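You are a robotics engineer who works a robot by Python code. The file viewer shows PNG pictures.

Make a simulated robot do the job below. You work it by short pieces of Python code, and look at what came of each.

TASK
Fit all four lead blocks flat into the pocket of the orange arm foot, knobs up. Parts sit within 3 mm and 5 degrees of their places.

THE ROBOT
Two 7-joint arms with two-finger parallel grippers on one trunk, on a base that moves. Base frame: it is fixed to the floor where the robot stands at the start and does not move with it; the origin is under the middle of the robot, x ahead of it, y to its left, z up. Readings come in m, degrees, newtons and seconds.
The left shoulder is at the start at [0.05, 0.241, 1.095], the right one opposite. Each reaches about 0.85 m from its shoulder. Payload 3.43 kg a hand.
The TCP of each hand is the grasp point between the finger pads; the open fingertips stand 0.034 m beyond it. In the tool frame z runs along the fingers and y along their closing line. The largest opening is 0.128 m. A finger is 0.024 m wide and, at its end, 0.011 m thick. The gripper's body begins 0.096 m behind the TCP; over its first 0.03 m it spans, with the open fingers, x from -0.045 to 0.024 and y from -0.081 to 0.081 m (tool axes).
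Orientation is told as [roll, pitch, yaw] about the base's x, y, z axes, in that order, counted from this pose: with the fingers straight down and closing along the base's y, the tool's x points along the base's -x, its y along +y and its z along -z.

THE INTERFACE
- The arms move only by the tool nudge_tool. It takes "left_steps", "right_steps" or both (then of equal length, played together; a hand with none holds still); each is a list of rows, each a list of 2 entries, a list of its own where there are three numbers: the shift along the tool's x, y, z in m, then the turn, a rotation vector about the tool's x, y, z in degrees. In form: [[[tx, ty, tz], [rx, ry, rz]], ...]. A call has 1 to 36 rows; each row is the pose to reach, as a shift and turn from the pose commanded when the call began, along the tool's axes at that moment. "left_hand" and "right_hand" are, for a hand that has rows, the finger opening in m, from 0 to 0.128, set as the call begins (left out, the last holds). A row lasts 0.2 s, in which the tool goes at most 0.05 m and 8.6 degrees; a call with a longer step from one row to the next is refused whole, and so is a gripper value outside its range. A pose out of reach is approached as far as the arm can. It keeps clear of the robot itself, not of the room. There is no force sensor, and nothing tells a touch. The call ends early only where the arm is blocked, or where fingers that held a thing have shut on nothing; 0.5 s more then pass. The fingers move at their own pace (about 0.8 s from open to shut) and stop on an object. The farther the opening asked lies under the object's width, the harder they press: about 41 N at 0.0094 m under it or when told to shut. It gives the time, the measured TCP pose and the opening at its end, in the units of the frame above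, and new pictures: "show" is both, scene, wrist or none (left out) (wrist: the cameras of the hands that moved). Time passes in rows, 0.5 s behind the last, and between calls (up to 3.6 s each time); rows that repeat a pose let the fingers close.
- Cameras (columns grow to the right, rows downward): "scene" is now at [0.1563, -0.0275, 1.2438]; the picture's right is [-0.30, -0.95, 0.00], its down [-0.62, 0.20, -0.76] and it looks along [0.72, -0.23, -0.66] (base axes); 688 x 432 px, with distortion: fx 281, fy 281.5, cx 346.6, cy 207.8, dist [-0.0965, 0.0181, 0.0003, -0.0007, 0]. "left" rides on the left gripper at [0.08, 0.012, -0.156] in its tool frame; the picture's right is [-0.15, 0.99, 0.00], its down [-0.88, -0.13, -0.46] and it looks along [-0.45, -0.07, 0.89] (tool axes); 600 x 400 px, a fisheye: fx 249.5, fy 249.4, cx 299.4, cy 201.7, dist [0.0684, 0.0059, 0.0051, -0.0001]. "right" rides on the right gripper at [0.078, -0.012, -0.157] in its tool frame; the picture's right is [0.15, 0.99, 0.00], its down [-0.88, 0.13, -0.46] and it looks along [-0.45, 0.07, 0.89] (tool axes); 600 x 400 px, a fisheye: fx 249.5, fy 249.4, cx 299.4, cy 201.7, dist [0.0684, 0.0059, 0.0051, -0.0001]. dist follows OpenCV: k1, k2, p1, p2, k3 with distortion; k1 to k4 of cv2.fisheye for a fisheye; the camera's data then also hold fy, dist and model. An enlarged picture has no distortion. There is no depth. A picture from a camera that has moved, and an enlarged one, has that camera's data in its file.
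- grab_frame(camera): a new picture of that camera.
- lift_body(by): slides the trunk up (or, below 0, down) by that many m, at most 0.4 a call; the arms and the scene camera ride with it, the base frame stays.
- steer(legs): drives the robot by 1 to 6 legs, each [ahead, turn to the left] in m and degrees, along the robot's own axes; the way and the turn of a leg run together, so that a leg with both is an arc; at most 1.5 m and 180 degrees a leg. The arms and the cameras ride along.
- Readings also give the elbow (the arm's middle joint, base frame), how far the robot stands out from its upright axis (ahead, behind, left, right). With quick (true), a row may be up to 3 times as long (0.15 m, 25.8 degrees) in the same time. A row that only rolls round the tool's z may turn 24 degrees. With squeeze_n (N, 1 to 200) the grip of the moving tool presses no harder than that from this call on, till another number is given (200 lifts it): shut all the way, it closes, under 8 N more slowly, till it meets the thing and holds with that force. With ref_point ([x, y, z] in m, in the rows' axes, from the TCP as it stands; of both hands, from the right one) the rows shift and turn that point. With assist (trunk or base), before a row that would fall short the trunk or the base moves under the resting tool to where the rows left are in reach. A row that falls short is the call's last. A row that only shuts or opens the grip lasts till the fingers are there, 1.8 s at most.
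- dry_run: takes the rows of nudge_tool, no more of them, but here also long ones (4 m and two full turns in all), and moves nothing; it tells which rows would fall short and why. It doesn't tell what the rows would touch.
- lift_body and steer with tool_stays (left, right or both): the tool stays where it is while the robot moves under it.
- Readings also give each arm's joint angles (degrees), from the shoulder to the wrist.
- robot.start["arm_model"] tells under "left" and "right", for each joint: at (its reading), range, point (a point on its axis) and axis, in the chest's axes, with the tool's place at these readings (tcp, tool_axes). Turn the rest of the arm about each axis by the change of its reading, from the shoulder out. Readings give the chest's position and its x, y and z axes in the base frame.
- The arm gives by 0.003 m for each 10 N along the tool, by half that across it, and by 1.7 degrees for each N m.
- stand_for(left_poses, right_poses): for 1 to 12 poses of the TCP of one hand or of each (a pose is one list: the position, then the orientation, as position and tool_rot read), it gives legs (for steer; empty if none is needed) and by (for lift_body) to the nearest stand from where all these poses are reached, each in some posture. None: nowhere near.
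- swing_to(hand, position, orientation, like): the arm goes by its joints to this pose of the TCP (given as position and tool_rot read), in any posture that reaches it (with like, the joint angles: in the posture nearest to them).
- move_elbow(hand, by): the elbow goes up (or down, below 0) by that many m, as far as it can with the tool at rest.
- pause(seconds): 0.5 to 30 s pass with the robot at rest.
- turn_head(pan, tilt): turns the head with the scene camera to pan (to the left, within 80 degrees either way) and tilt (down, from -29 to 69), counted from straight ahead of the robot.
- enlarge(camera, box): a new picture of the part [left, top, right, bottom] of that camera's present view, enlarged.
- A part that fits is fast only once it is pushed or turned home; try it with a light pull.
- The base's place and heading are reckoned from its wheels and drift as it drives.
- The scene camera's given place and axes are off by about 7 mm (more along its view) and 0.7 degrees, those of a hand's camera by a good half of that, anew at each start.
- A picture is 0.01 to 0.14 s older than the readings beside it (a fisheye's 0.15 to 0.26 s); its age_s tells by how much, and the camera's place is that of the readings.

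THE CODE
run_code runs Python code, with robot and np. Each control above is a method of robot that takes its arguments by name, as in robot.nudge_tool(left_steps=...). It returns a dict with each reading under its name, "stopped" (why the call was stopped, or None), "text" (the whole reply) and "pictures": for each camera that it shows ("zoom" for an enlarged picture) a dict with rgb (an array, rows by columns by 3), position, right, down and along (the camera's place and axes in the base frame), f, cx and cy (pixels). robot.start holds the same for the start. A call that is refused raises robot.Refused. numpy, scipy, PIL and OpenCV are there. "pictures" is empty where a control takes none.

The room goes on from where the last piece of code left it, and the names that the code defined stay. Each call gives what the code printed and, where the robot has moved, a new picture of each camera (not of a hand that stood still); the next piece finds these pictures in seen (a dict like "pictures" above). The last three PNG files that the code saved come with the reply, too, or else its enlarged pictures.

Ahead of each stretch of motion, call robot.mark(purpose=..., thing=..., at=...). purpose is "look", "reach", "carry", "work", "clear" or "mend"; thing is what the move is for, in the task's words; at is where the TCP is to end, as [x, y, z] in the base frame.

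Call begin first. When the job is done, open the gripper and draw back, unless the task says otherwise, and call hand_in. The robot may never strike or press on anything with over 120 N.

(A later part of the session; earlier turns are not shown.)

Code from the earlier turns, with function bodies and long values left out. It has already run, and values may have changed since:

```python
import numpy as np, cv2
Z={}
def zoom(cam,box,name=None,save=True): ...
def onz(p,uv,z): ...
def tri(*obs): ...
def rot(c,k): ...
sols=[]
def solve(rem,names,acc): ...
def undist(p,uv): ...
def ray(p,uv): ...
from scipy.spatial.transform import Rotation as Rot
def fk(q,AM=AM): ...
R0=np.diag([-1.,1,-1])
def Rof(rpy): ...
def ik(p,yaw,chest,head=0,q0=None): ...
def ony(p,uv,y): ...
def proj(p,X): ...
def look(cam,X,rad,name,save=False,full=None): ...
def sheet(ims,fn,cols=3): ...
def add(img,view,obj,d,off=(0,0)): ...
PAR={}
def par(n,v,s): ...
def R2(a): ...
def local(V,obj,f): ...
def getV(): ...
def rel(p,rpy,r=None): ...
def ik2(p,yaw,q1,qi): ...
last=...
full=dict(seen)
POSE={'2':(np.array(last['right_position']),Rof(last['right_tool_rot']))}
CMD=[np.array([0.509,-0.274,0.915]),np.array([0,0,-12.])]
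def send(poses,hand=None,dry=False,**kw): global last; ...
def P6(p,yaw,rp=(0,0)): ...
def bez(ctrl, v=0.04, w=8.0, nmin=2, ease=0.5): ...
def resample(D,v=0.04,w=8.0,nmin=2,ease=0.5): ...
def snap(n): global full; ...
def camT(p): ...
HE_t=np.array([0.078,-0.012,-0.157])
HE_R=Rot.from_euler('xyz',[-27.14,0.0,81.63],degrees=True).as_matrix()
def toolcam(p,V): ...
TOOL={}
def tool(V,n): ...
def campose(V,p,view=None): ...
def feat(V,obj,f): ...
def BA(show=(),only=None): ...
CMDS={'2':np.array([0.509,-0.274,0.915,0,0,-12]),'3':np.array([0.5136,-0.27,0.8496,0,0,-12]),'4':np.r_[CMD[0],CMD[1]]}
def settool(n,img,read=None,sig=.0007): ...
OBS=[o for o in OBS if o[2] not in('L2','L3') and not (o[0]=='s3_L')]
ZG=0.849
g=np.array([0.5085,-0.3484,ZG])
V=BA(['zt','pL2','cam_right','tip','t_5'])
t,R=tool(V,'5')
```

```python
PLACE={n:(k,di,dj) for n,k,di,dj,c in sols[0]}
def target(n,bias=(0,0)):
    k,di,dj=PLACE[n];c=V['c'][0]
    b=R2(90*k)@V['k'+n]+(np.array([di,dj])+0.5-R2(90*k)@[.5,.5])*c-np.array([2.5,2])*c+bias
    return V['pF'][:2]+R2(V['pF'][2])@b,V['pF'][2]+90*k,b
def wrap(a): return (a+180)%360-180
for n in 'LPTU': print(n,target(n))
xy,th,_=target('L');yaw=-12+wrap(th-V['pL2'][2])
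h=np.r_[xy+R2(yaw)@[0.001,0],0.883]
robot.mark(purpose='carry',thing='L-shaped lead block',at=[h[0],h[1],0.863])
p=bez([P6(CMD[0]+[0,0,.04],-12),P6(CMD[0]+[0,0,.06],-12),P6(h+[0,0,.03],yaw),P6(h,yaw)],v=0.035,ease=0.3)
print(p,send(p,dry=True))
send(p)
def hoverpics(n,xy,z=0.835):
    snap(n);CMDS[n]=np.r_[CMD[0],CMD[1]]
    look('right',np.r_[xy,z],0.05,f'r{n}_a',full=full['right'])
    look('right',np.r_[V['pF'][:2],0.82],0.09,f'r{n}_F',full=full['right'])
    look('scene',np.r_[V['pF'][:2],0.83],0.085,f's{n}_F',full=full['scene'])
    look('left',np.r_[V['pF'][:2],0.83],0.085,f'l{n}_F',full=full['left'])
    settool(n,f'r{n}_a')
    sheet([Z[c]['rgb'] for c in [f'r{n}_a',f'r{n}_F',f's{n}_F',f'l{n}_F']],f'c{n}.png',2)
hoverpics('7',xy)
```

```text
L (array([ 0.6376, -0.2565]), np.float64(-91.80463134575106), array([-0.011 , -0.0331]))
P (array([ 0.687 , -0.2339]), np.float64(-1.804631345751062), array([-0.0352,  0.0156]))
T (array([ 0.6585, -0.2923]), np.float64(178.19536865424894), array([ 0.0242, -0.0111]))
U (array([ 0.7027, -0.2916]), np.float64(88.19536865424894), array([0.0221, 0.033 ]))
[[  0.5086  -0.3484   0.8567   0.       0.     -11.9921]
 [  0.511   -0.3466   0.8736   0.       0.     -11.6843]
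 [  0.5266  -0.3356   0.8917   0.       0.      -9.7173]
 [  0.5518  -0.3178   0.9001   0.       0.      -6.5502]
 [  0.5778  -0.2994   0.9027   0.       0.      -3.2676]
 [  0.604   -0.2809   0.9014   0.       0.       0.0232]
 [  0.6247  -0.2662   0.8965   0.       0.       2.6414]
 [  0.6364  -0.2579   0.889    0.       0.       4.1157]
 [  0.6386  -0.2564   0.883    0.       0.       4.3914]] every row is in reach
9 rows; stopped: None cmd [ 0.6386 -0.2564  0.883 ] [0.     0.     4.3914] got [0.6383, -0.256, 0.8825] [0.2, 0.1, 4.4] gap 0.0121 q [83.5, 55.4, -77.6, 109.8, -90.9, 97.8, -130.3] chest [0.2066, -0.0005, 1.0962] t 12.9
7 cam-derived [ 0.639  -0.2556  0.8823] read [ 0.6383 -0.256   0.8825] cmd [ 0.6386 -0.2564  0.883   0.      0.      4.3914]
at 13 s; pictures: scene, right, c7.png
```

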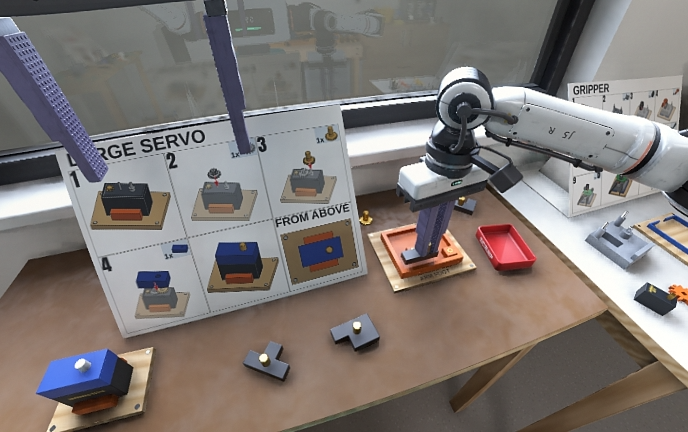

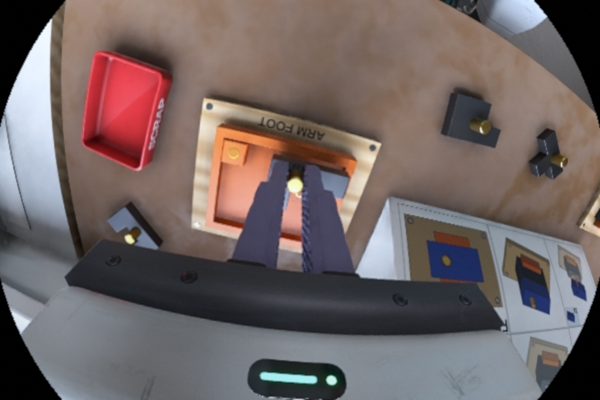

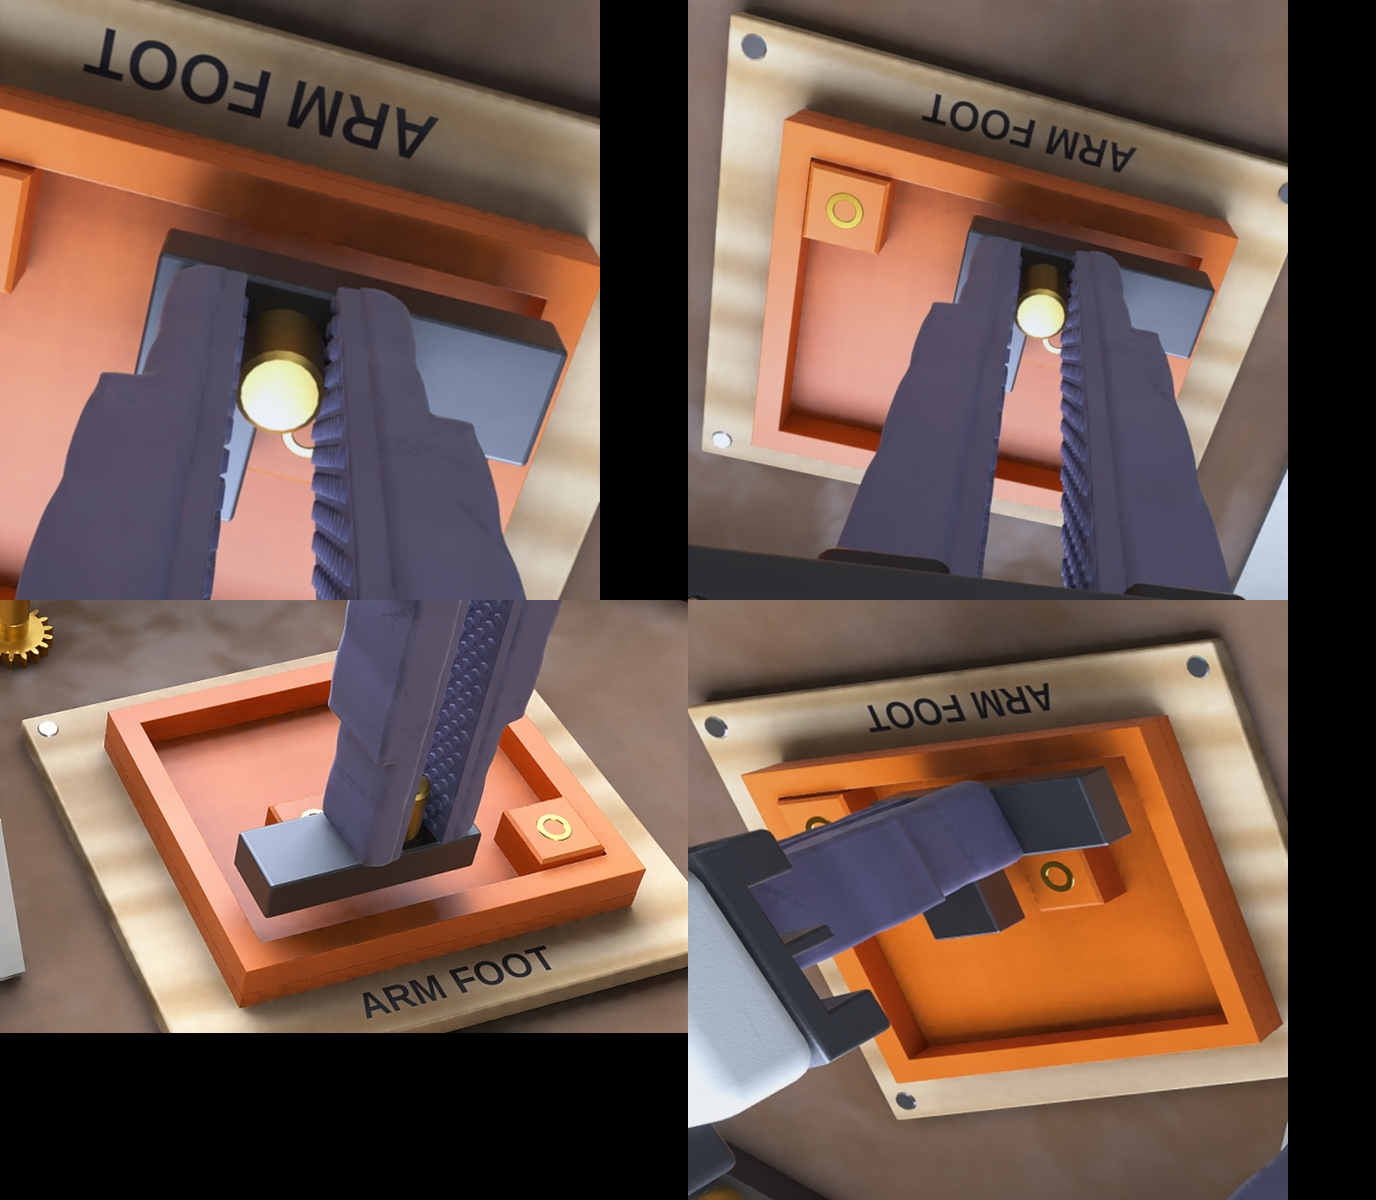

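```python
def held(name,xy,th,z): par('p'+name,(xy[0],xy[1],th,z,0,0),[.02,.02,10,.02,1,1])
held('L7',xy,th,0.846)
add('r7_a','r7','L7',{'30':(162,252),'00':(568,354),'01':(525,465),'22':(231,521),'k':(279,394)})
add('r7_a','r7','F',{'I00':(548,299)})
add('r7_F','r7','F',{'O00':(1238,238),'O50':(785,120),'O54':(751,443),'I54':(780,426),'I50':(812,157),'S50':(754,46),'S54':(721,439),'R40':(844,210)},(688,0))
add('s7_F','s7','F',{'O00':(247,971),'O50':(645,869),'O04':(108,713),'I00':(262,942),'I04':(141,724),'I50':(606,853),'S04':(48,729),'R40':(554,827)},(0,600))
add('s7_F','s7','L7',{'01':(239,832),'00':(271,886),'30':(481,834)},(0,600))
add('l7_F','l7','F',{'O50':(741,774),'O54':(898,1083),'O04':(1258,1042),'I00':(1124,756),'I54':(908,1059),'I04':(1227,1021),'S00':(1197,666),'S50':(715,727),'S54':(906,1100),'R11':(1056,876)},(688,600))
add('l7_F','l7','L7',{'01':(1105,846),'22':(998,932),'32':(936,938)},(688,600))
V=BA(['zt','zr','pF','pL7','cam_right','t_7','v_s7','v_l7'])
def report(n,name,view):
    xy,th,_=target(n);p=V['p'+name];print('target',xy,th,'z',V['zr']+V['hp'],'err',p[:2]-xy,wrap(p[2]-th),'height',p[3]-V['zr']-V['hp'],'tilt',p[4:])
    t,R=tool(V,view);print('tool',t,Rot.from_matrix(R@R0).as_euler('xyz',degrees=True),'knob in tool',R.T@(p[[0,1,3]]-t))
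report('L','L7','7')
```

```text
zt [0.8125] +- [0.0007]
zr [0.8237] +- [0.0007]
pF [  0.6703  -0.2687 -91.8183] +- [0.0009 0.0004 0.0701]
pL7 [  0.6377  -0.2559 -91.4028   0.8471   0.5475   0.2533] +- [0.0009 0.0004 0.1521 0.0007 0.2575 0.3404]
cam_right [ 0.0045  0.0014  0.008  -0.0844 -0.2088 -0.2211] +- [0.0003 0.0008 0.0007 0.0766 0.0627 0.0384]
t_7 [ 0.0004  0.0003 -0.0006 -0.0138 -0.0062  0.0827] +- [0.0004 0.0004 0.0004 0.102  0.1012 0.0742]
v_s7 [0.0001 0.     0.     0.0273 0.0252 0.0691] +- [0.0005 0.0005 0.0005 0.0539 0.0527 0.0612]
v_l7 [ 0.0002  0.0002  0.0001 -0.0239  0.0121 -0.018 ] +- [0.0005 0.0005 0.0005 0.06   0.056  0.0596]
rms 0.8156732695533055
target [ 0.6376 -0.2566] -91.81834937658085 z [0.827] err [0.0001 0.0007] 0.41557842251057764 height [0.0201] tilt [0.5475 0.2533]
tool [ 0.639  -0.2558  0.8821] [0.0856 0.0581 4.4964] knob in tool [ 0.0013 -0.      0.035 ]
at 13 s; pictures: none, as the robot has not moved
```

```python
e=np.r_[CMD[0][:2]-[0.0001,0.0006],0.8628];yw=CMD[1][2]-0.4
robot.mark(purpose='carry',thing='L-shaped lead block',at=e.tolist())
send([P6([e[0],e[1],z],yw) for z in (0.8805,0.8765,0.872,0.8675,0.864,0.8628)])
hoverpics('8',xy,0.827)
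```

```text
6 rows; stopped: None cmd [ 0.6385 -0.257   0.8628] [0.     0.     3.9914] got [0.6391, -0.2566, 0.8613] [0.1, 0.1, 4.0] gap 0.0121 q [81.3, 55.6, -78.7, 110.0, -93.1, 95.5, -130.0] chest [0.2066, -0.0005, 1.0962] t 14.4
8 cam-derived [ 0.6395 -0.2554  0.8608] read [ 0.6391 -0.2566  0.8613] cmd [ 0.6385 -0.257   0.8628  0.      0.      3.9914]
at 14 s; pictures: scene, right, c8.png
```

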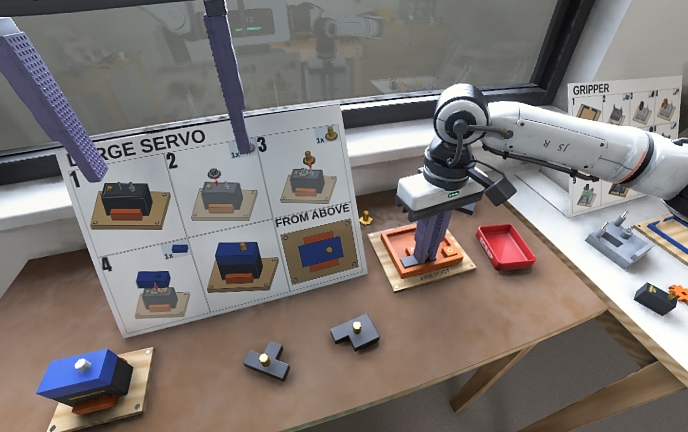

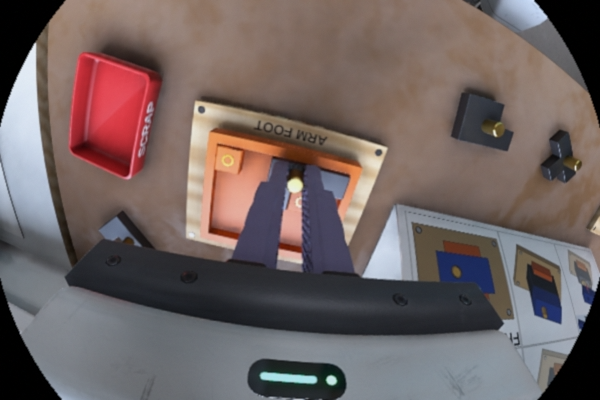

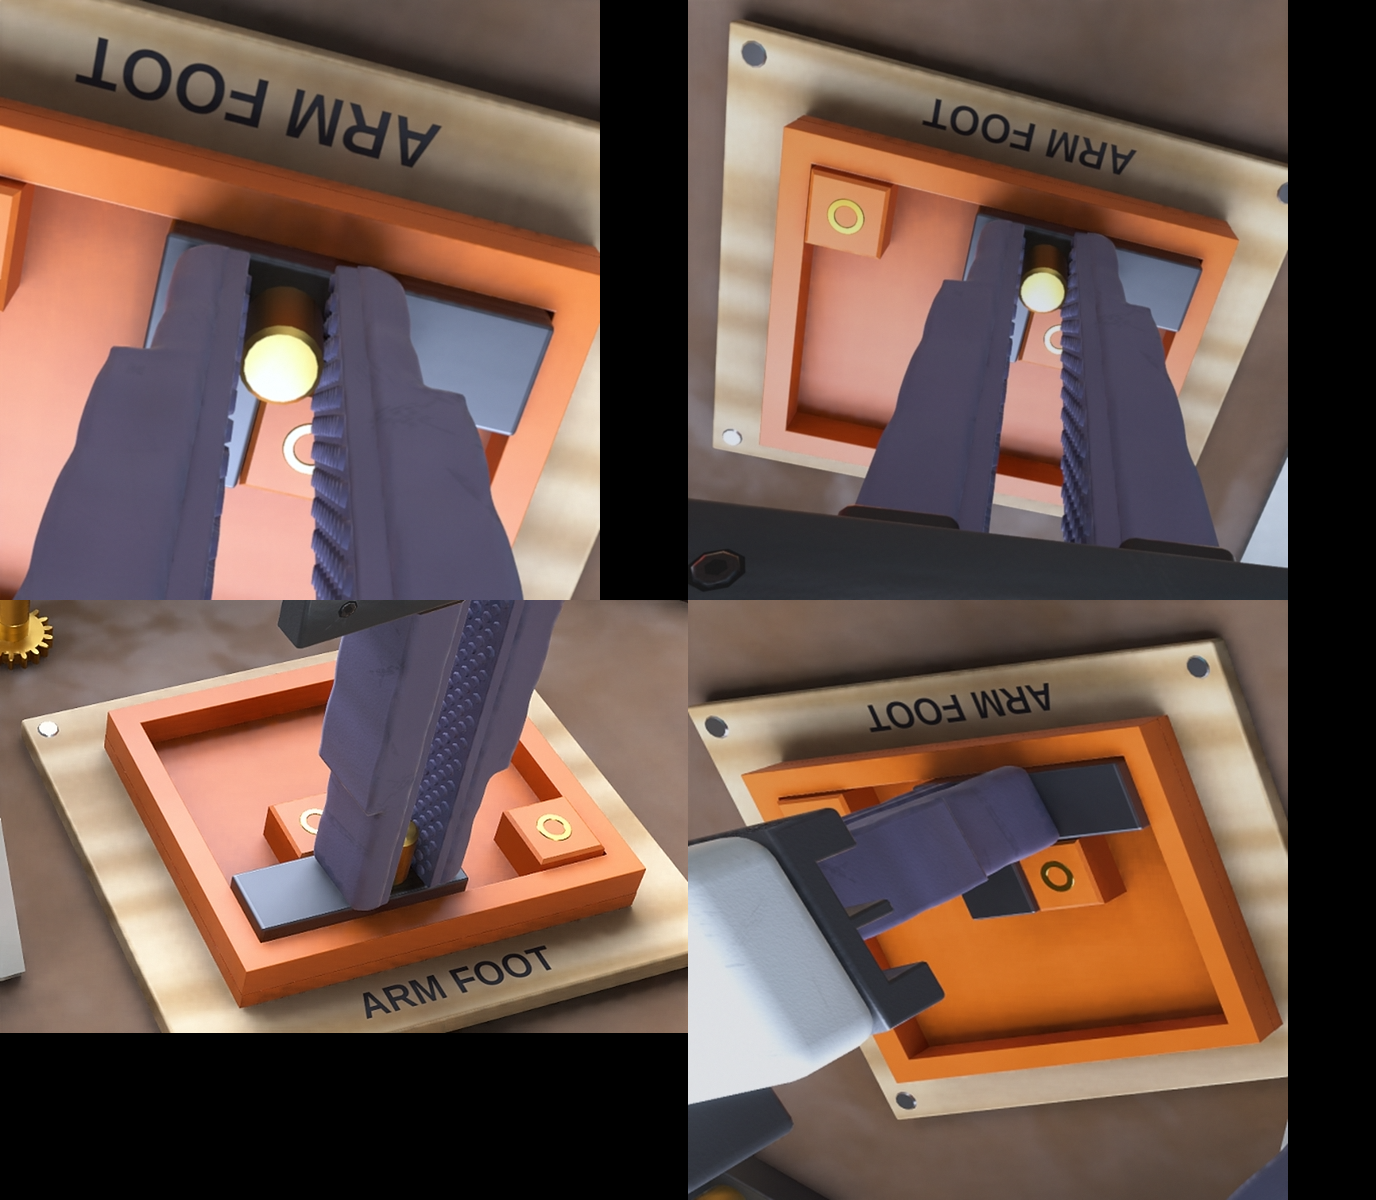

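```python
held('L8',xy,th,0.827)
add('r8_a','r8','L8',{'30':(168,232),'00':(553,328),'01':(513,435),'22':(236,489),'k':(280,366)})
add('r8_a','r8','F',{'I00':(554,313)})
add('r8_F','r8','F',{'O00':(1239,239),'O50':(785,127),'O54':(759,444),'I54':(786,428),'I50':(812,164),'S50':(754,53),'S54':(732,437),'R40':(845,216)},(688,0))
SF={'O00':(247,971),'O50':(645,869),'O04':(108,713),'I00':(262,942),'I04':(141,724),'I50':(606,853),'S04':(48,729),'R40':(554,827)}
LF={'O50':(741,774),'O54':(898,1083),'O04':(1258,1042),'I00':(1124,756),'I54':(908,1059),'I04':(1227,1021),'S00':(1197,666),'S50':(715,727),'S54':(906,1100),'R11':(1056,876)}
add('s8_F','s8','F',SF,(0,600));add('l8_F','l8','F',LF,(688,600))
add('s8_F','s8','L8',{'01':(231,876),'00':(262,930),'30':(467,878)},(0,600))
add('l8_F','l8','L8',{'01':(1138,828),'22':(1034,913),'32':(973,919)},(688,600))
V=BA(['zt','zr','pF','pL8','hb','dp','hp','S'])
report('L','L8','8')
look('left',np.r_[V['pF'][:2]+[-0.005,-0.0],0.82],0.03,'l8_z',full=full['left'],save=True)
look('scene',np.r_[V['pF'][:2]+[-0.005,-0.0],0.82],0.05,'s8_z',full=full['scene'],save=True)
```

```text
zt [0.8124] +- [0.0006]
zr [0.8236] +- [0.0006]
pF [  0.6703  -0.2688 -91.8206] +- [0.0009 0.0003 0.0658]
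pL8 [  0.6378  -0.2562 -91.6235   0.8277   0.4134  -0.5428] +- [0.0009 0.0003 0.1558 0.0007 0.2703 0.3549]
hb [0.0135] +- [0.0001]
dp [0.0105] +- [0.0003]
hp [0.0034] +- [0.0001]
S [ 0.0781  0.0652 -0.0166] +- [0.0001 0.0001 0.0001]
rms 0.8098132217984865
target [ 0.6377 -0.2567] -91.82057742579165 z [0.8269] err [0.0002 0.0006] 0.19709805186317908 height [0.0008] tilt [ 0.4134 -0.5428]
tool [ 0.639  -0.256   0.8626] [0.0532 0.0667 3.9982] knob in tool [ 0.0011 -0.0001  0.0349]
at 14 s; pictures: l8_z.png, s8_z.png
```

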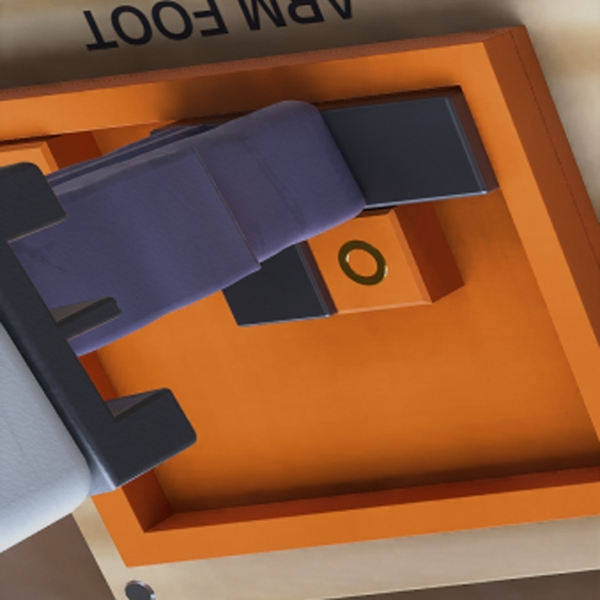

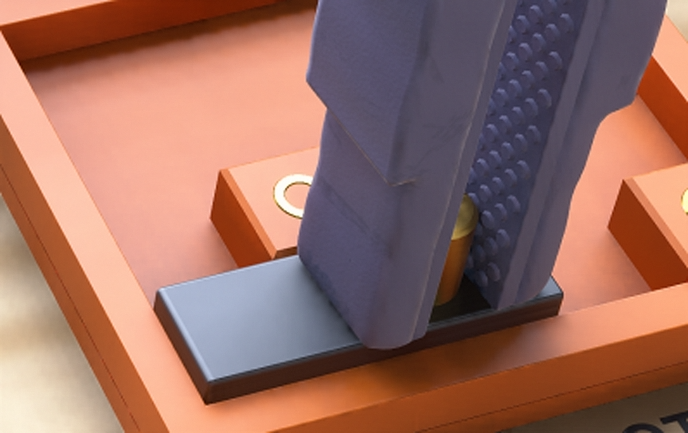

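```python
e=CMD[0]-[0,0.0002,0.002]
robot.mark(purpose='work',thing='L-shaped lead block',at=e.tolist())
send([P6(e,CMD[1][2])])
snap('9')
look('scene',np.r_[V['pF'][:2]+[-0.005,-0.0],0.82],0.05,'s9_z',full=full['scene'],save=True)
def shift(a,b,uv,r=14):
    A=cv2.cvtColor(Z[a]['rgb'],cv2.COLOR_RGB2GRAY);B=cv2.cvtColor(Z[b]['rgb'],cv2.COLOR_RGB2GRAY)
    p0=np.array(uv,np.float32).reshape(-1,1,2)
    p1,st,er=cv2.calcOpticalFlowPyrLK(A,B,p0,None,winSize=(2*r+1,2*r+1),maxLevel=1);return (p1-p0).reshape(-1,2)
print(shift('s8_z','s9_z',[(160,291),(220,170),(624,180)],9))
```

```text
1 rows; stopped: None cmd [ 0.6385 -0.2572  0.8608] [0.     0.     3.9914] got [0.6396, -0.2566, 0.8612] [0.0, 0.0, 4.0] gap 0.0121 q [81.2, 55.5, -78.7, 109.9, -93.3, 95.5, -130.1] chest [0.2061, -0.0002, 1.0963] t 15.0
[[-3.2373 -0.2376]
 [-0.8464  0.1453]
 [-1.4005  0.3846]]
at 15 s; pictures: scene, s9_z.png
```

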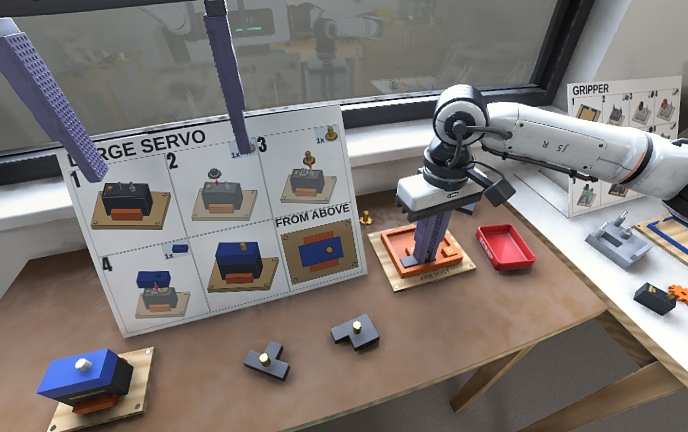

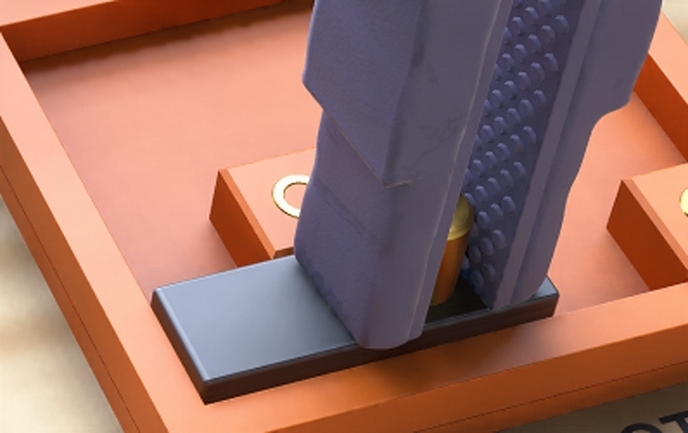

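```python
e=CMD[0]+[0,0,0.0025]
robot.mark(purpose='clear',thing='L-shaped lead block',at=e.tolist())
send([P6(e,CMD[1][2])],hand=0.034)
assert last['right_finger_gap']>0.018
y0=CMD[1][2];yP=-58
g=np.r_[V['pP'][:2]+R2(yP)@[0.0008,0],0.885]
robot.mark(purpose='reach',thing='P-shaped lead block',at=[g[0],g[1],0.85])
p=bez([P6(CMD[0]+[0,0,.035],y0),P6(CMD[0]+[0,0,.06],y0),P6([0.57,-0.22,0.915],-35),P6(g+[0,0,.03],yP),P6(g,yP)],v=0.04,ease=0.35)
d=send(p,dry=True);print(p,d)
assert 'every row' in d
send(p)
def prepics(n,xy,z=0.815):
    snap(n);CMDS[n]=np.r_[CMD[0],CMD[1]]
    look('right',np.r_[xy,z],0.055,f'r{n}_a',full=full['right'])
    look('scene',np.r_[xy,z],0.055,f's{n}_a',full=full['scene'])
    look('scene',np.r_[V['pF'][:2],0.83],0.085,f's{n}_F',full=full['scene'])
    look('left',np.r_[V['pF'][:2],0.83],0.085,f'l{n}_F',full=full['left'])
    settool(n,f'r{n}_a')
    sheet([Z[c]['rgb'] for c in [f'r{n}_a',f's{n}_a',f's{n}_F',f'l{n}_F']],f'c{n}.png',2)
prepics('10',g[:2])
```

```text
1 rows; stopped: None cmd [ 0.6385 -0.2572  0.8633] [0.     0.     3.9914] got [0.6394, -0.2564, 0.8634] [0.0, 0.0, 3.9] gap 0.0343 q [81.2, 55.8, -78.6, 110.1, -93.2, 95.5, -130.2] chest [0.2065, -0.0004, 1.0962] t 15.7
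[[  0.6384  -0.2571   0.8741   0.       0.       3.895 ]
 [  0.633   -0.253    0.8956   0.       0.       0.7037]
 [  0.6208  -0.241    0.9068   0.       0.      -6.8591]
 [  0.6089  -0.2264   0.9111   0.       0.     -14.5762]
 [  0.5975  -0.2097   0.9128   0.       0.     -22.2933]
 [  0.5866  -0.1909   0.9128   0.       0.     -30.0104]
 [  0.5762  -0.1697   0.9114   0.       0.     -37.7276]
 [  0.5665  -0.1455   0.9084   0.       0.     -45.4447]
 [  0.5582  -0.119    0.9024   0.       0.     -52.7374]
 [  0.5538  -0.1      0.8931   0.       0.     -57.1602]
 [  0.5531  -0.0958   0.885    0.       0.     -58.    ]] every row is in reach
11 rows; stopped: None cmd [ 0.5531 -0.0958  0.885 ] [  0.   0. -58.] got [0.5545, -0.0948, 0.8857] [-0.2, -0.3, -58.2] gap 0.0343 q [86.8, 32.4, -81.2, 121.4, -88.5, 97.7, -32.9] chest [0.2055, -0.0006, 1.0937] t 18.3
10 cam-derived [ 0.5556 -0.095   0.8845] read [ 0.5545 -0.0948  0.8857] cmd [  0.5531  -0.0958   0.885    0.       0.     -58.    ]
at 18 s; pictures: scene, right, c10.png
```

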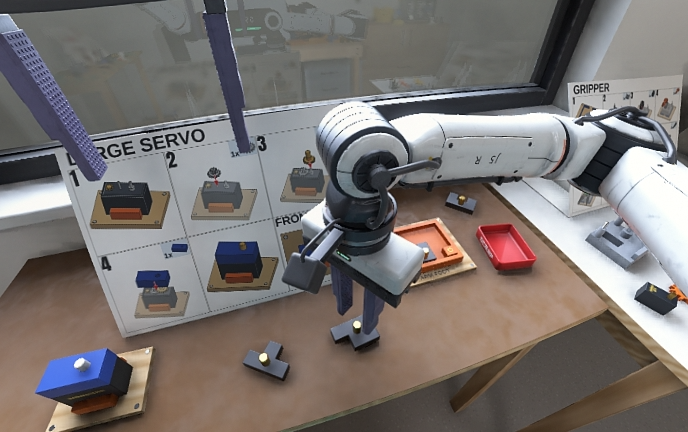

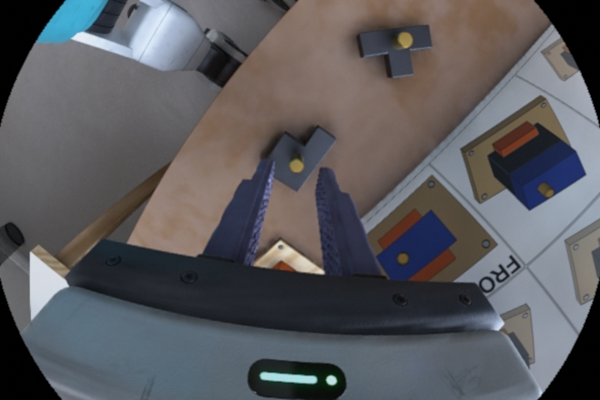

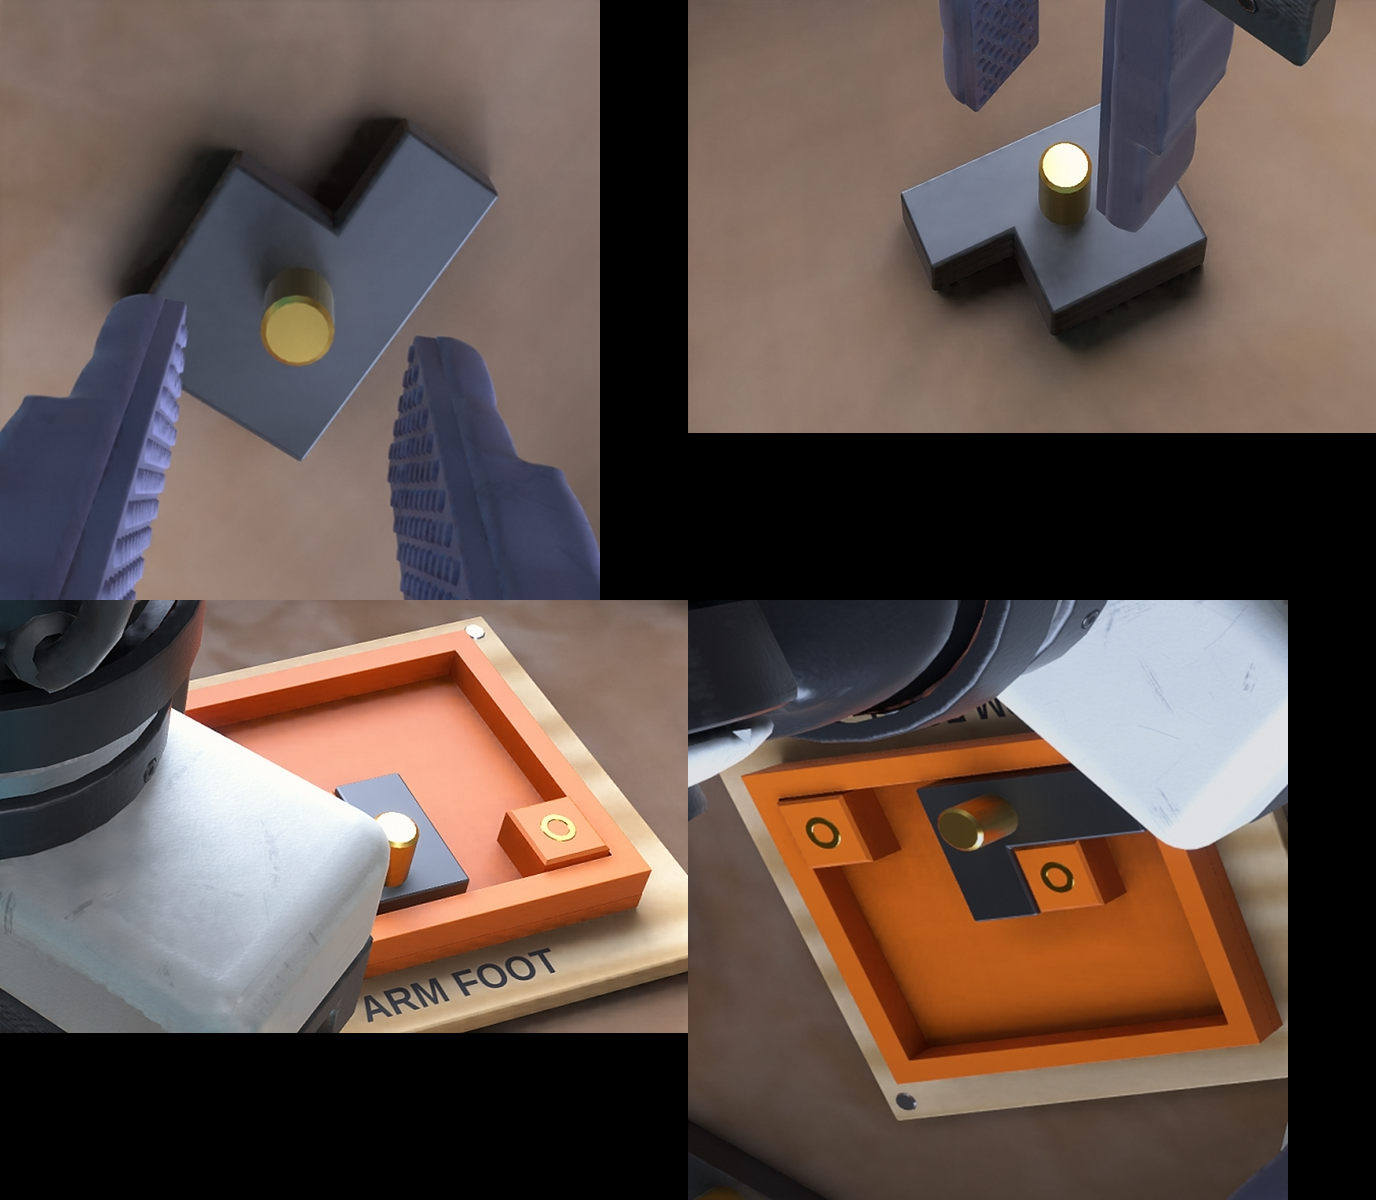

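```python
PAR['t_10'][2][:3]=0.0015
add('r10_a','r10','P',{'10':(240,165),'11':(336,233),'01':(412,130),'02':(498,195),'32':(303,460),'k':(297,334)})
add('r10_a','r10','G10',{'+-':(185,304),'++':(415,336)})
add('s10_a','s10','P',{'10':(1053,313),'30':(1207,238),'02':(901,195),'01':(932,267),'11':(1014,229),'k':(1065,165)},(688,0))
V=BA(['zt','pP','cam_right','tip','t_10'])
t,R=tool(V,'10');print(t,CMD,R.T@(np.r_[V['pP'][:2],V['zt']]-t))
```

```text
zt [0.8123] +- [0.0006]
pP [  0.5532  -0.0951 -83.2917] +- [0.0008 0.0004 0.0808]
cam_right [ 0.0045  0.0018  0.0083 -0.0754 -0.2328 -0.2216] +- [0.0002 0.0007 0.0006 0.0725 0.0601 0.0378]
tip [0.0001 0.0118 0.001  0.034 ] +- [0.0008 0.     0.0001 0.0005]
t_10 [-0.0003 -0.0015  0.0017 -0.062   0.001   0.1309] +- [0.0005 0.0007 0.0007 0.1166 0.117  0.1007]
rms 0.8242231028235832
[ 0.5537 -0.0969  0.8867] [array([ 0.5531, -0.0958,  0.885 ]), array([  0.,   0., -58.])] [0.0021 0.0007 0.0745]
at 18 s; pictures: none, as the robot has not moved
```

```python
ZG=0.8493
g=np.array([0.5528,-0.0955,ZG])
robot.mark(purpose='reach',thing='P-shaped lead block',at=g.tolist())
send(bez([P6(g+[0,0,.02],yP),P6(g,yP)],v=0.015))
def grasppics(n,xy):
    snap(n);CMDS[n]=np.r_[CMD[0],CMD[1]]
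    for c in ('right','scene'): look(c,np.r_[xy,0.815],0.055,f'{c[0]}{n}_a',full=full[c])
    settool(n,f'r{n}_a');sheet([Z[f'{c}{n}_a']['rgb'] for c in 'rs'],f'c{n}.png',2)
grasppics('11',g[:2])
```

```text
4 rows; stopped: None cmd [ 0.5528 -0.0955  0.8493] [  0.   0. -58.] got [0.5543, -0.0941, 0.8498] [-0.1, 0.0, -57.9] gap 0.0343 q [83.7, 33.1, -85.4, 121.9, -93.9, 93.9, -33.4] chest [0.2071, -0.0, 1.0963] t 19.6
11 cam-derived [ 0.5545 -0.0963  0.8474] read [ 0.5543 -0.0941  0.8498] cmd [  0.5528  -0.0955   0.8493   0.       0.     -58.    ]
at 20 s; pictures: scene, right, c11.png
```

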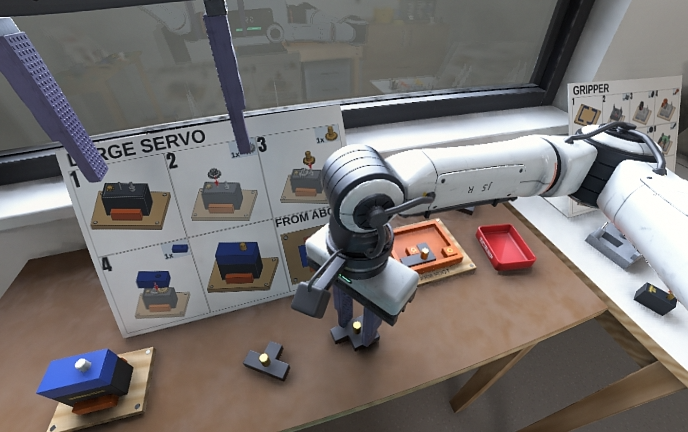

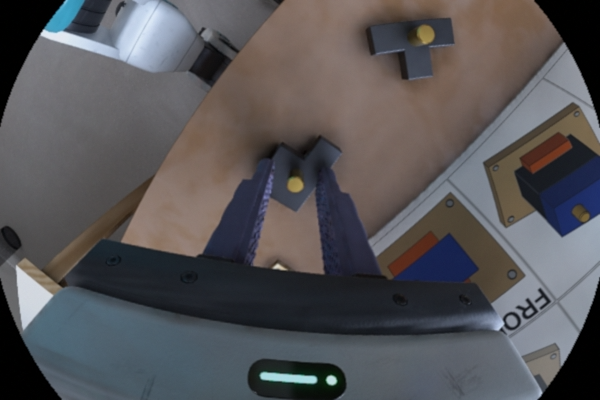

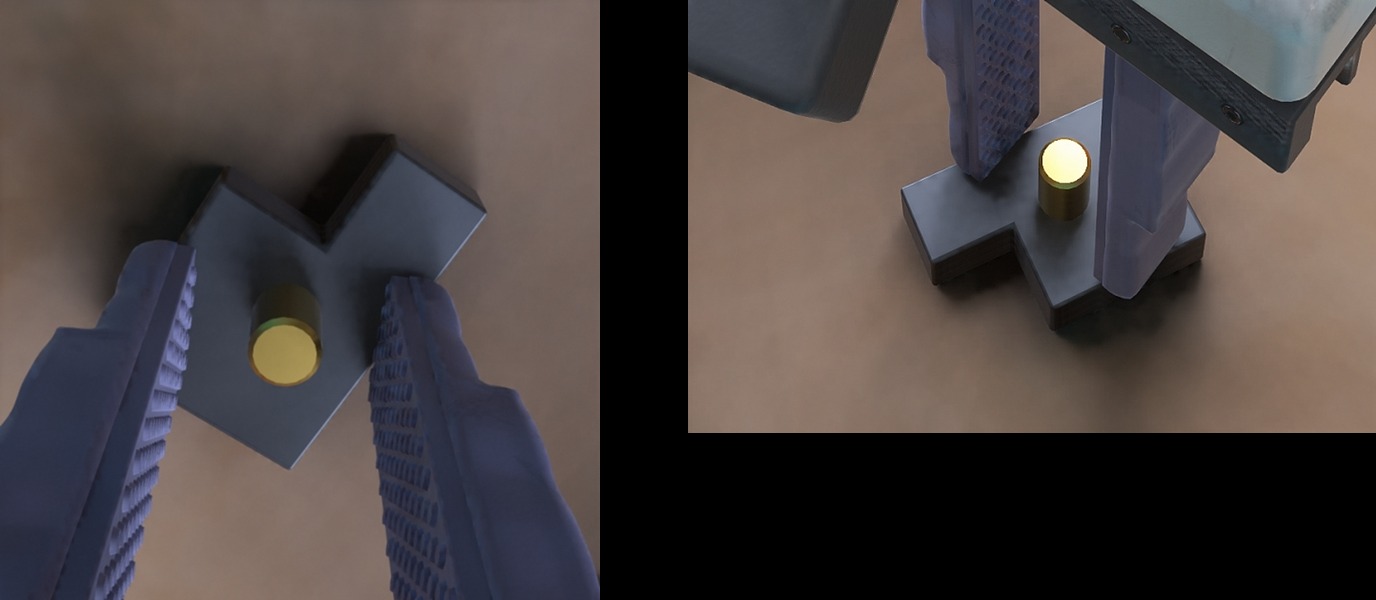

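```python
add('r11_a','r11','P',{'10':(223,182),'11':(326,250),'01':(397,148),'02':(487,211),'32':(290,470),'k':(284,354)})
V=BA(['t_11'],only=['t_11']);t,R=tool(V,'11');kt=R.T@(np.r_[V['pP'][:2],V['zt']]-t);print(t,kt)
robot.mark(purpose='reach',thing='P-shaped lead block',at=CMD[0].tolist())
send([np.r_[CMD[0],CMD[1]]],hand=0.0)
assert 0.009<last['right_finger_gap']<0.016
xy,th,_=target('P');yaw=yP+wrap(th-V['pP'][2])
h=np.r_[xy+R2(yaw)@[kt[0],0]-[0.0004,0.0005],0.884]
robot.mark(purpose='carry',thing='P-shaped lead block',at=[h[0],h[1],0.864])
p=bez([P6(CMD[0]+[0,0,.04],yP),P6(CMD[0]+[0,0,.06],yP),P6([0.56,-0.26,0.92],-10),P6(h+[0,0,.045],yaw),P6(h+[0,0,.035],yaw),P6(h,yaw)],v=0.035,ease=0.3)
d=send(p,dry=True);print(p,d)
assert 'every row' in d
send(p)
hoverpics('12',xy)
```

```text
t_11 [-0.0002 -0.0004 -0.0006  0.0017  0.0127 -0.0054] +- [0.0001 0.0001 0.0004 0.1156 0.1163 0.0981]
rms 0.8199029624437034
[ 0.5534 -0.0957  0.8483] [0.0007 0.0002 0.0361]
1 rows; stopped: None cmd [ 0.5528 -0.0955  0.8493] [  0.   0. -58.] got [0.5544, -0.0941, 0.8497] [-0.2, 0.0, -57.9] gap 0.0124 q [83.7, 33.0, -85.4, 121.8, -93.8, 93.9, -33.4] chest [0.2071, 0.0001, 1.0963] t 20.3
[[  0.5528  -0.0956   0.8571   0.       0.     -57.9648]
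 [  0.5533  -0.0996   0.874    0.       0.     -56.691 ]
 [  0.5571  -0.1166   0.8904   0.       0.     -50.7764]
 [  0.5637  -0.1358   0.8994   0.       0.     -43.3613]
 [  0.5717  -0.1532   0.9053   0.       0.     -35.9462]
 [  0.5811  -0.1692   0.9095   0.       0.     -28.5312]
 [  0.5917  -0.1837   0.9128   0.       0.     -21.1161]
 [  0.6036  -0.1968   0.9154   0.       0.     -13.701 ]
 [  0.6168  -0.2085   0.9172   0.       0.      -6.2859]
 [  0.6314  -0.2185   0.9182   0.       0.       1.1292]
 [  0.6476  -0.2267   0.918    0.       0.       8.5442]
 [  0.6658  -0.2325   0.9154   0.       0.      15.9593]
 [  0.6828  -0.2347   0.9063   0.       0.      21.9461]
 [  0.6876  -0.2344   0.8908   0.       0.      23.4213]
 [  0.6877  -0.2344   0.884    0.       0.      23.4478]] every row is in reach
15 rows; stopped: None cmd [ 0.6877 -0.2344  0.884 ] [ 0.      0.     23.4478] got [0.6891, -0.2361, 0.883] [-0.1, -0.1, 23.4] gap 0.0124 q [85.8, 46.7, -79.9, 97.6, -92.1, 97.3, -152.8] chest [0.2073, -0.0001, 1.0958] t 24.5
12 cam-derived [ 0.6893 -0.234   0.8836] read [ 0.6891 -0.2361  0.883 ] cmd [ 0.6877 -0.2344  0.884   0.      0.     23.4478]
at 24 s; pictures: scene, right, c12.png
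```

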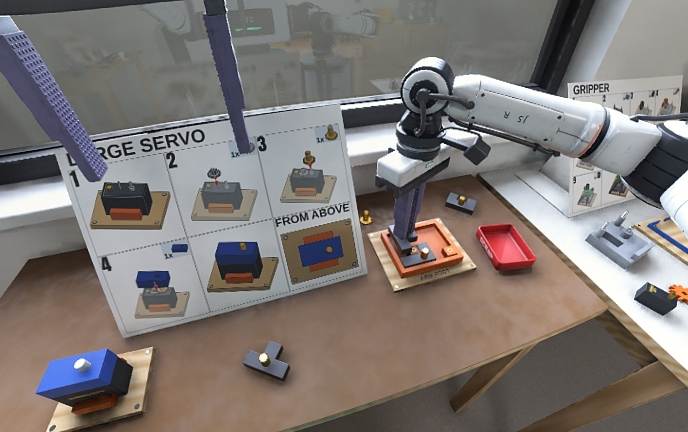

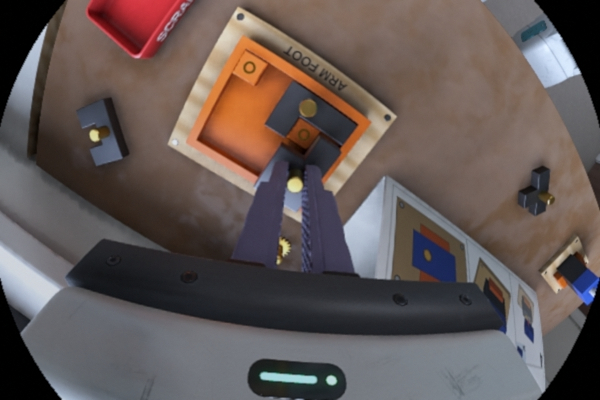

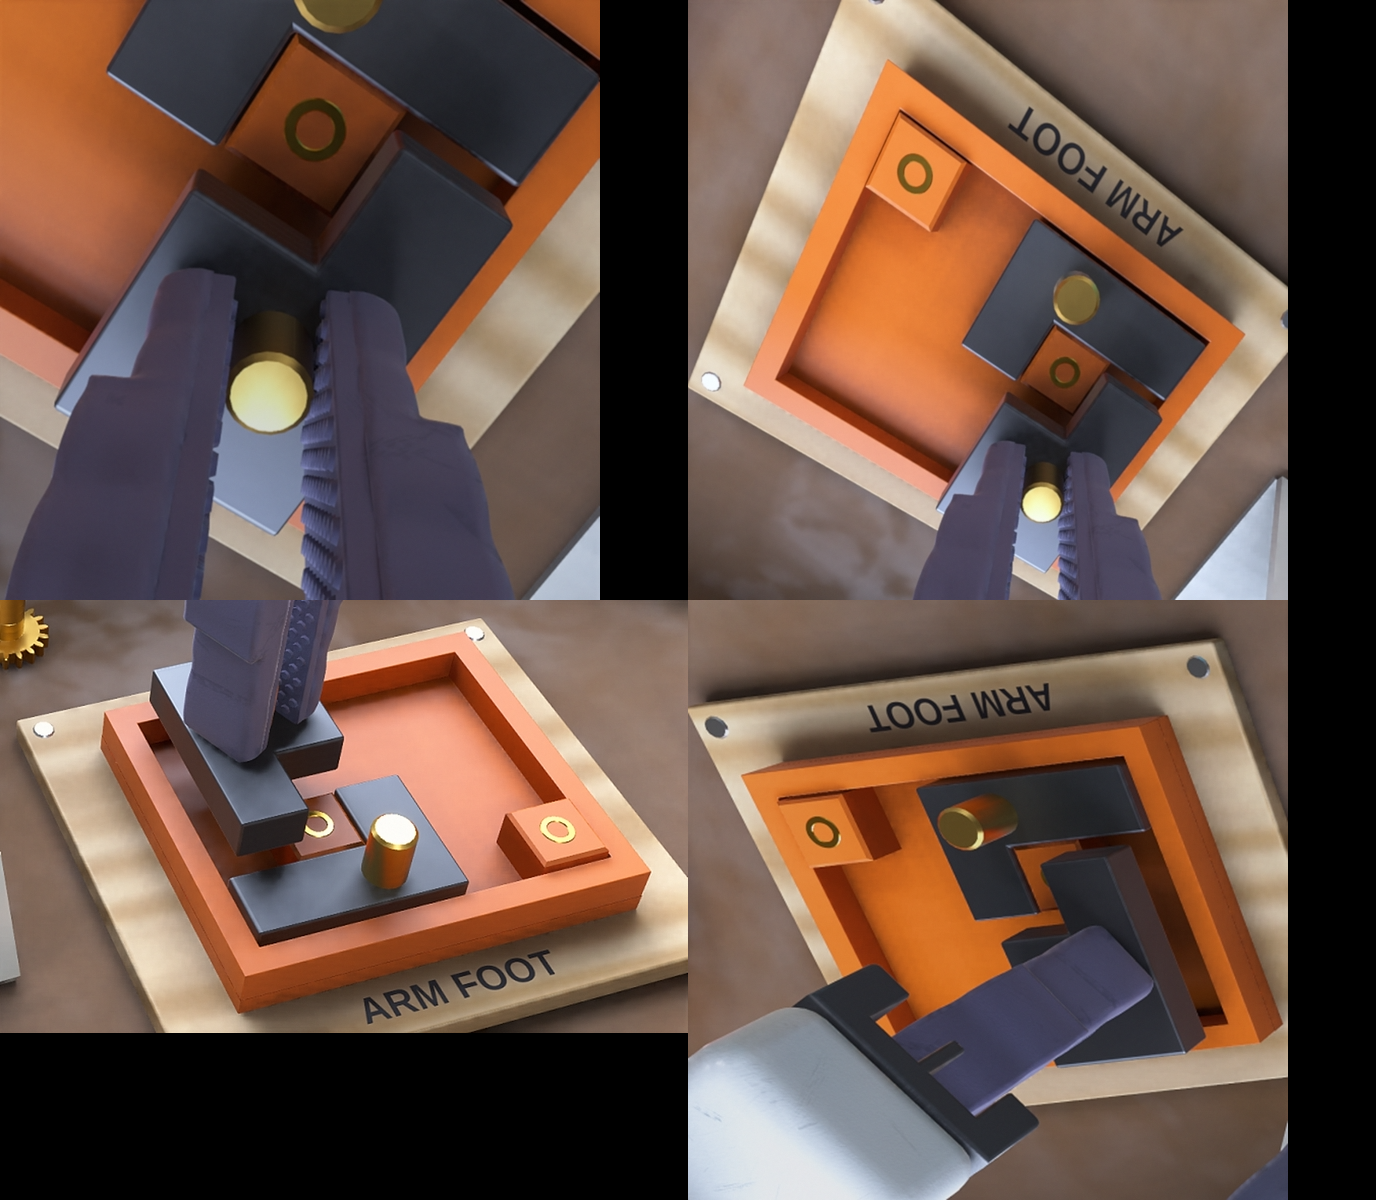

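```python
held('P12',xy,th,0.847);held('Lf',*target('L')[:2],0.8275)
add('r12_a','r12','P12',{'10':(193,189),'11':(320,266),'01':(406,149),'02':(512,224),'32':(276,536),'30':(54,406),'k':(269,396)})
add('r12_a','r12','F',{'R11':(315,129)})
add('r12_F','r12','F',{'O00':(1245,335),'O50':(888,60),'O54':(744,384),'I54':(776,378),'I50':(902,110),'I00':(1209,342),'S54':(710,381),'R40':(915,173)},(688,0))
add('r12_F','r12','Lf',{'30':(1035,219),'32':(962,345),'22':(1017,381),'21':(1056,322),'01':(1166,400),'00':(1206,345),'k':(1076,301)},(688,0))
add('s12_F','s12','F',{'O00':(246,977),'O50':(651,872),'O04':(104,713),'I00':(261,947),'I04':(137,724),'I50':(611,857),'O54':(467,633),'I54':(455,651),'S04':(44,729),'S54':(475,633),'R40':(558,830)},(0,600))
add('s12_F','s12','P12',{'32':(152,671),'02':(242,824),'01':(307,808),'11':(276,752),'10':(342,736)},(0,600))
add('s12_F','s12','Lf',{'01':(229,879),'00':(260,934),'30':(468,881),'32':(398,775),'22':(335,790),'k':(397,831)},(0,600))
add('l12_F','l12','F',{k:v for k,v in LF.items() if k not in('R11','O54','I54','S54')}|{'R40':(823,832)},(688,600))
add('l12_F','l12','P12',{'32':(1184,1052),'30':(1056,1066),'02':(1105,856),'01':(1042,863),'10':(1002,942)},(688,600))
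V=BA(['zt','zr','pF','pP12','pLf','cam_right','t_12'])
report('P','P12','12');report('L','Lf','12')
```

```text
zt [0.8126] +- [0.0006]
zr [0.8237] +- [0.0006]
pF [  0.6704  -0.2685 -91.8495] +- [0.0006 0.0003 0.0605]
pP12 [ 0.6889 -0.2361 -1.896   0.8463 -0.3898 -0.1902] +- [0.0006 0.0003 0.1246 0.0006 0.3048 0.2286]
pLf [  0.6385  -0.256  -91.6861   0.8268   0.1764  -0.1787] +- [0.0006 0.0003 0.1795 0.0007 0.333  0.3943]
cam_right [ 0.0045  0.0017  0.0082 -0.0708 -0.2195 -0.2249] +- [0.0002 0.0006 0.0006 0.0694 0.0581 0.0374]
t_12 [ 0.001  -0.0009 -0.0012 -0.0639  0.0018  0.09  ] +- [0.0003 0.0004 0.0004 0.1039 0.1047 0.0703]
rms 0.8363923025199326
('r12_a', 'r12', 'P12', '11') [-1.6217  3.5208]
target [ 0.6872 -0.2339] -1.8495193320478336 z [0.8271] err [ 0.0017 -0.0022] -0.046529990557132805 height [0.0192] tilt [-0.3898 -0.1902]
tool [ 0.6895 -0.2357  0.8824] [-0.0997 -0.0267 23.5836] knob in tool [ 0.0007 -0.0001  0.0361]
target [ 0.6377 -0.2565] -91.84951933204783 z [0.8271] err [0.0007 0.0005] 0.16343493191658354 height [-0.0003] tilt [ 0.1764 -0.1787]
tool [ 0.6895 -0.2357  0.8824] [-0.0997 -0.0267 23.5836] knob in tool [0.0549 0.0019 0.0556]
at 24 s; pictures: none, as the robot has not moved
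```

```python
e=CMD[0]+[-0.0016,0.0020,-0.003];yw=CMD[1][2]
robot.mark(purpose='carry',thing='P-shaped lead block',at=[e[0],e[1],0.8635])
send([P6(CMD[0]+(e-CMD[0])*[.9,.9,.7],yw),P6(e,yw)])
hoverpics('13',xy)
```

```text
2 rows; stopped: None cmd [ 0.6861 -0.2324  0.881 ] [ 0.      0.     23.4478] got [0.6868, -0.232, 0.8815] [-0.1, -0.1, 23.4] gap 0.0124 q [85.6, 46.4, -80.0, 98.1, -92.2, 97.1, -152.2] chest [0.2073, -0.0001, 1.0958] t 25.3
13 cam-derived [ 0.6858 -0.2319  0.8795] read [ 0.6868 -0.232   0.8815] cmd [ 0.6861 -0.2324  0.881   0.      0.     23.4478]
at 25 s; pictures: scene, right, c13.png
```

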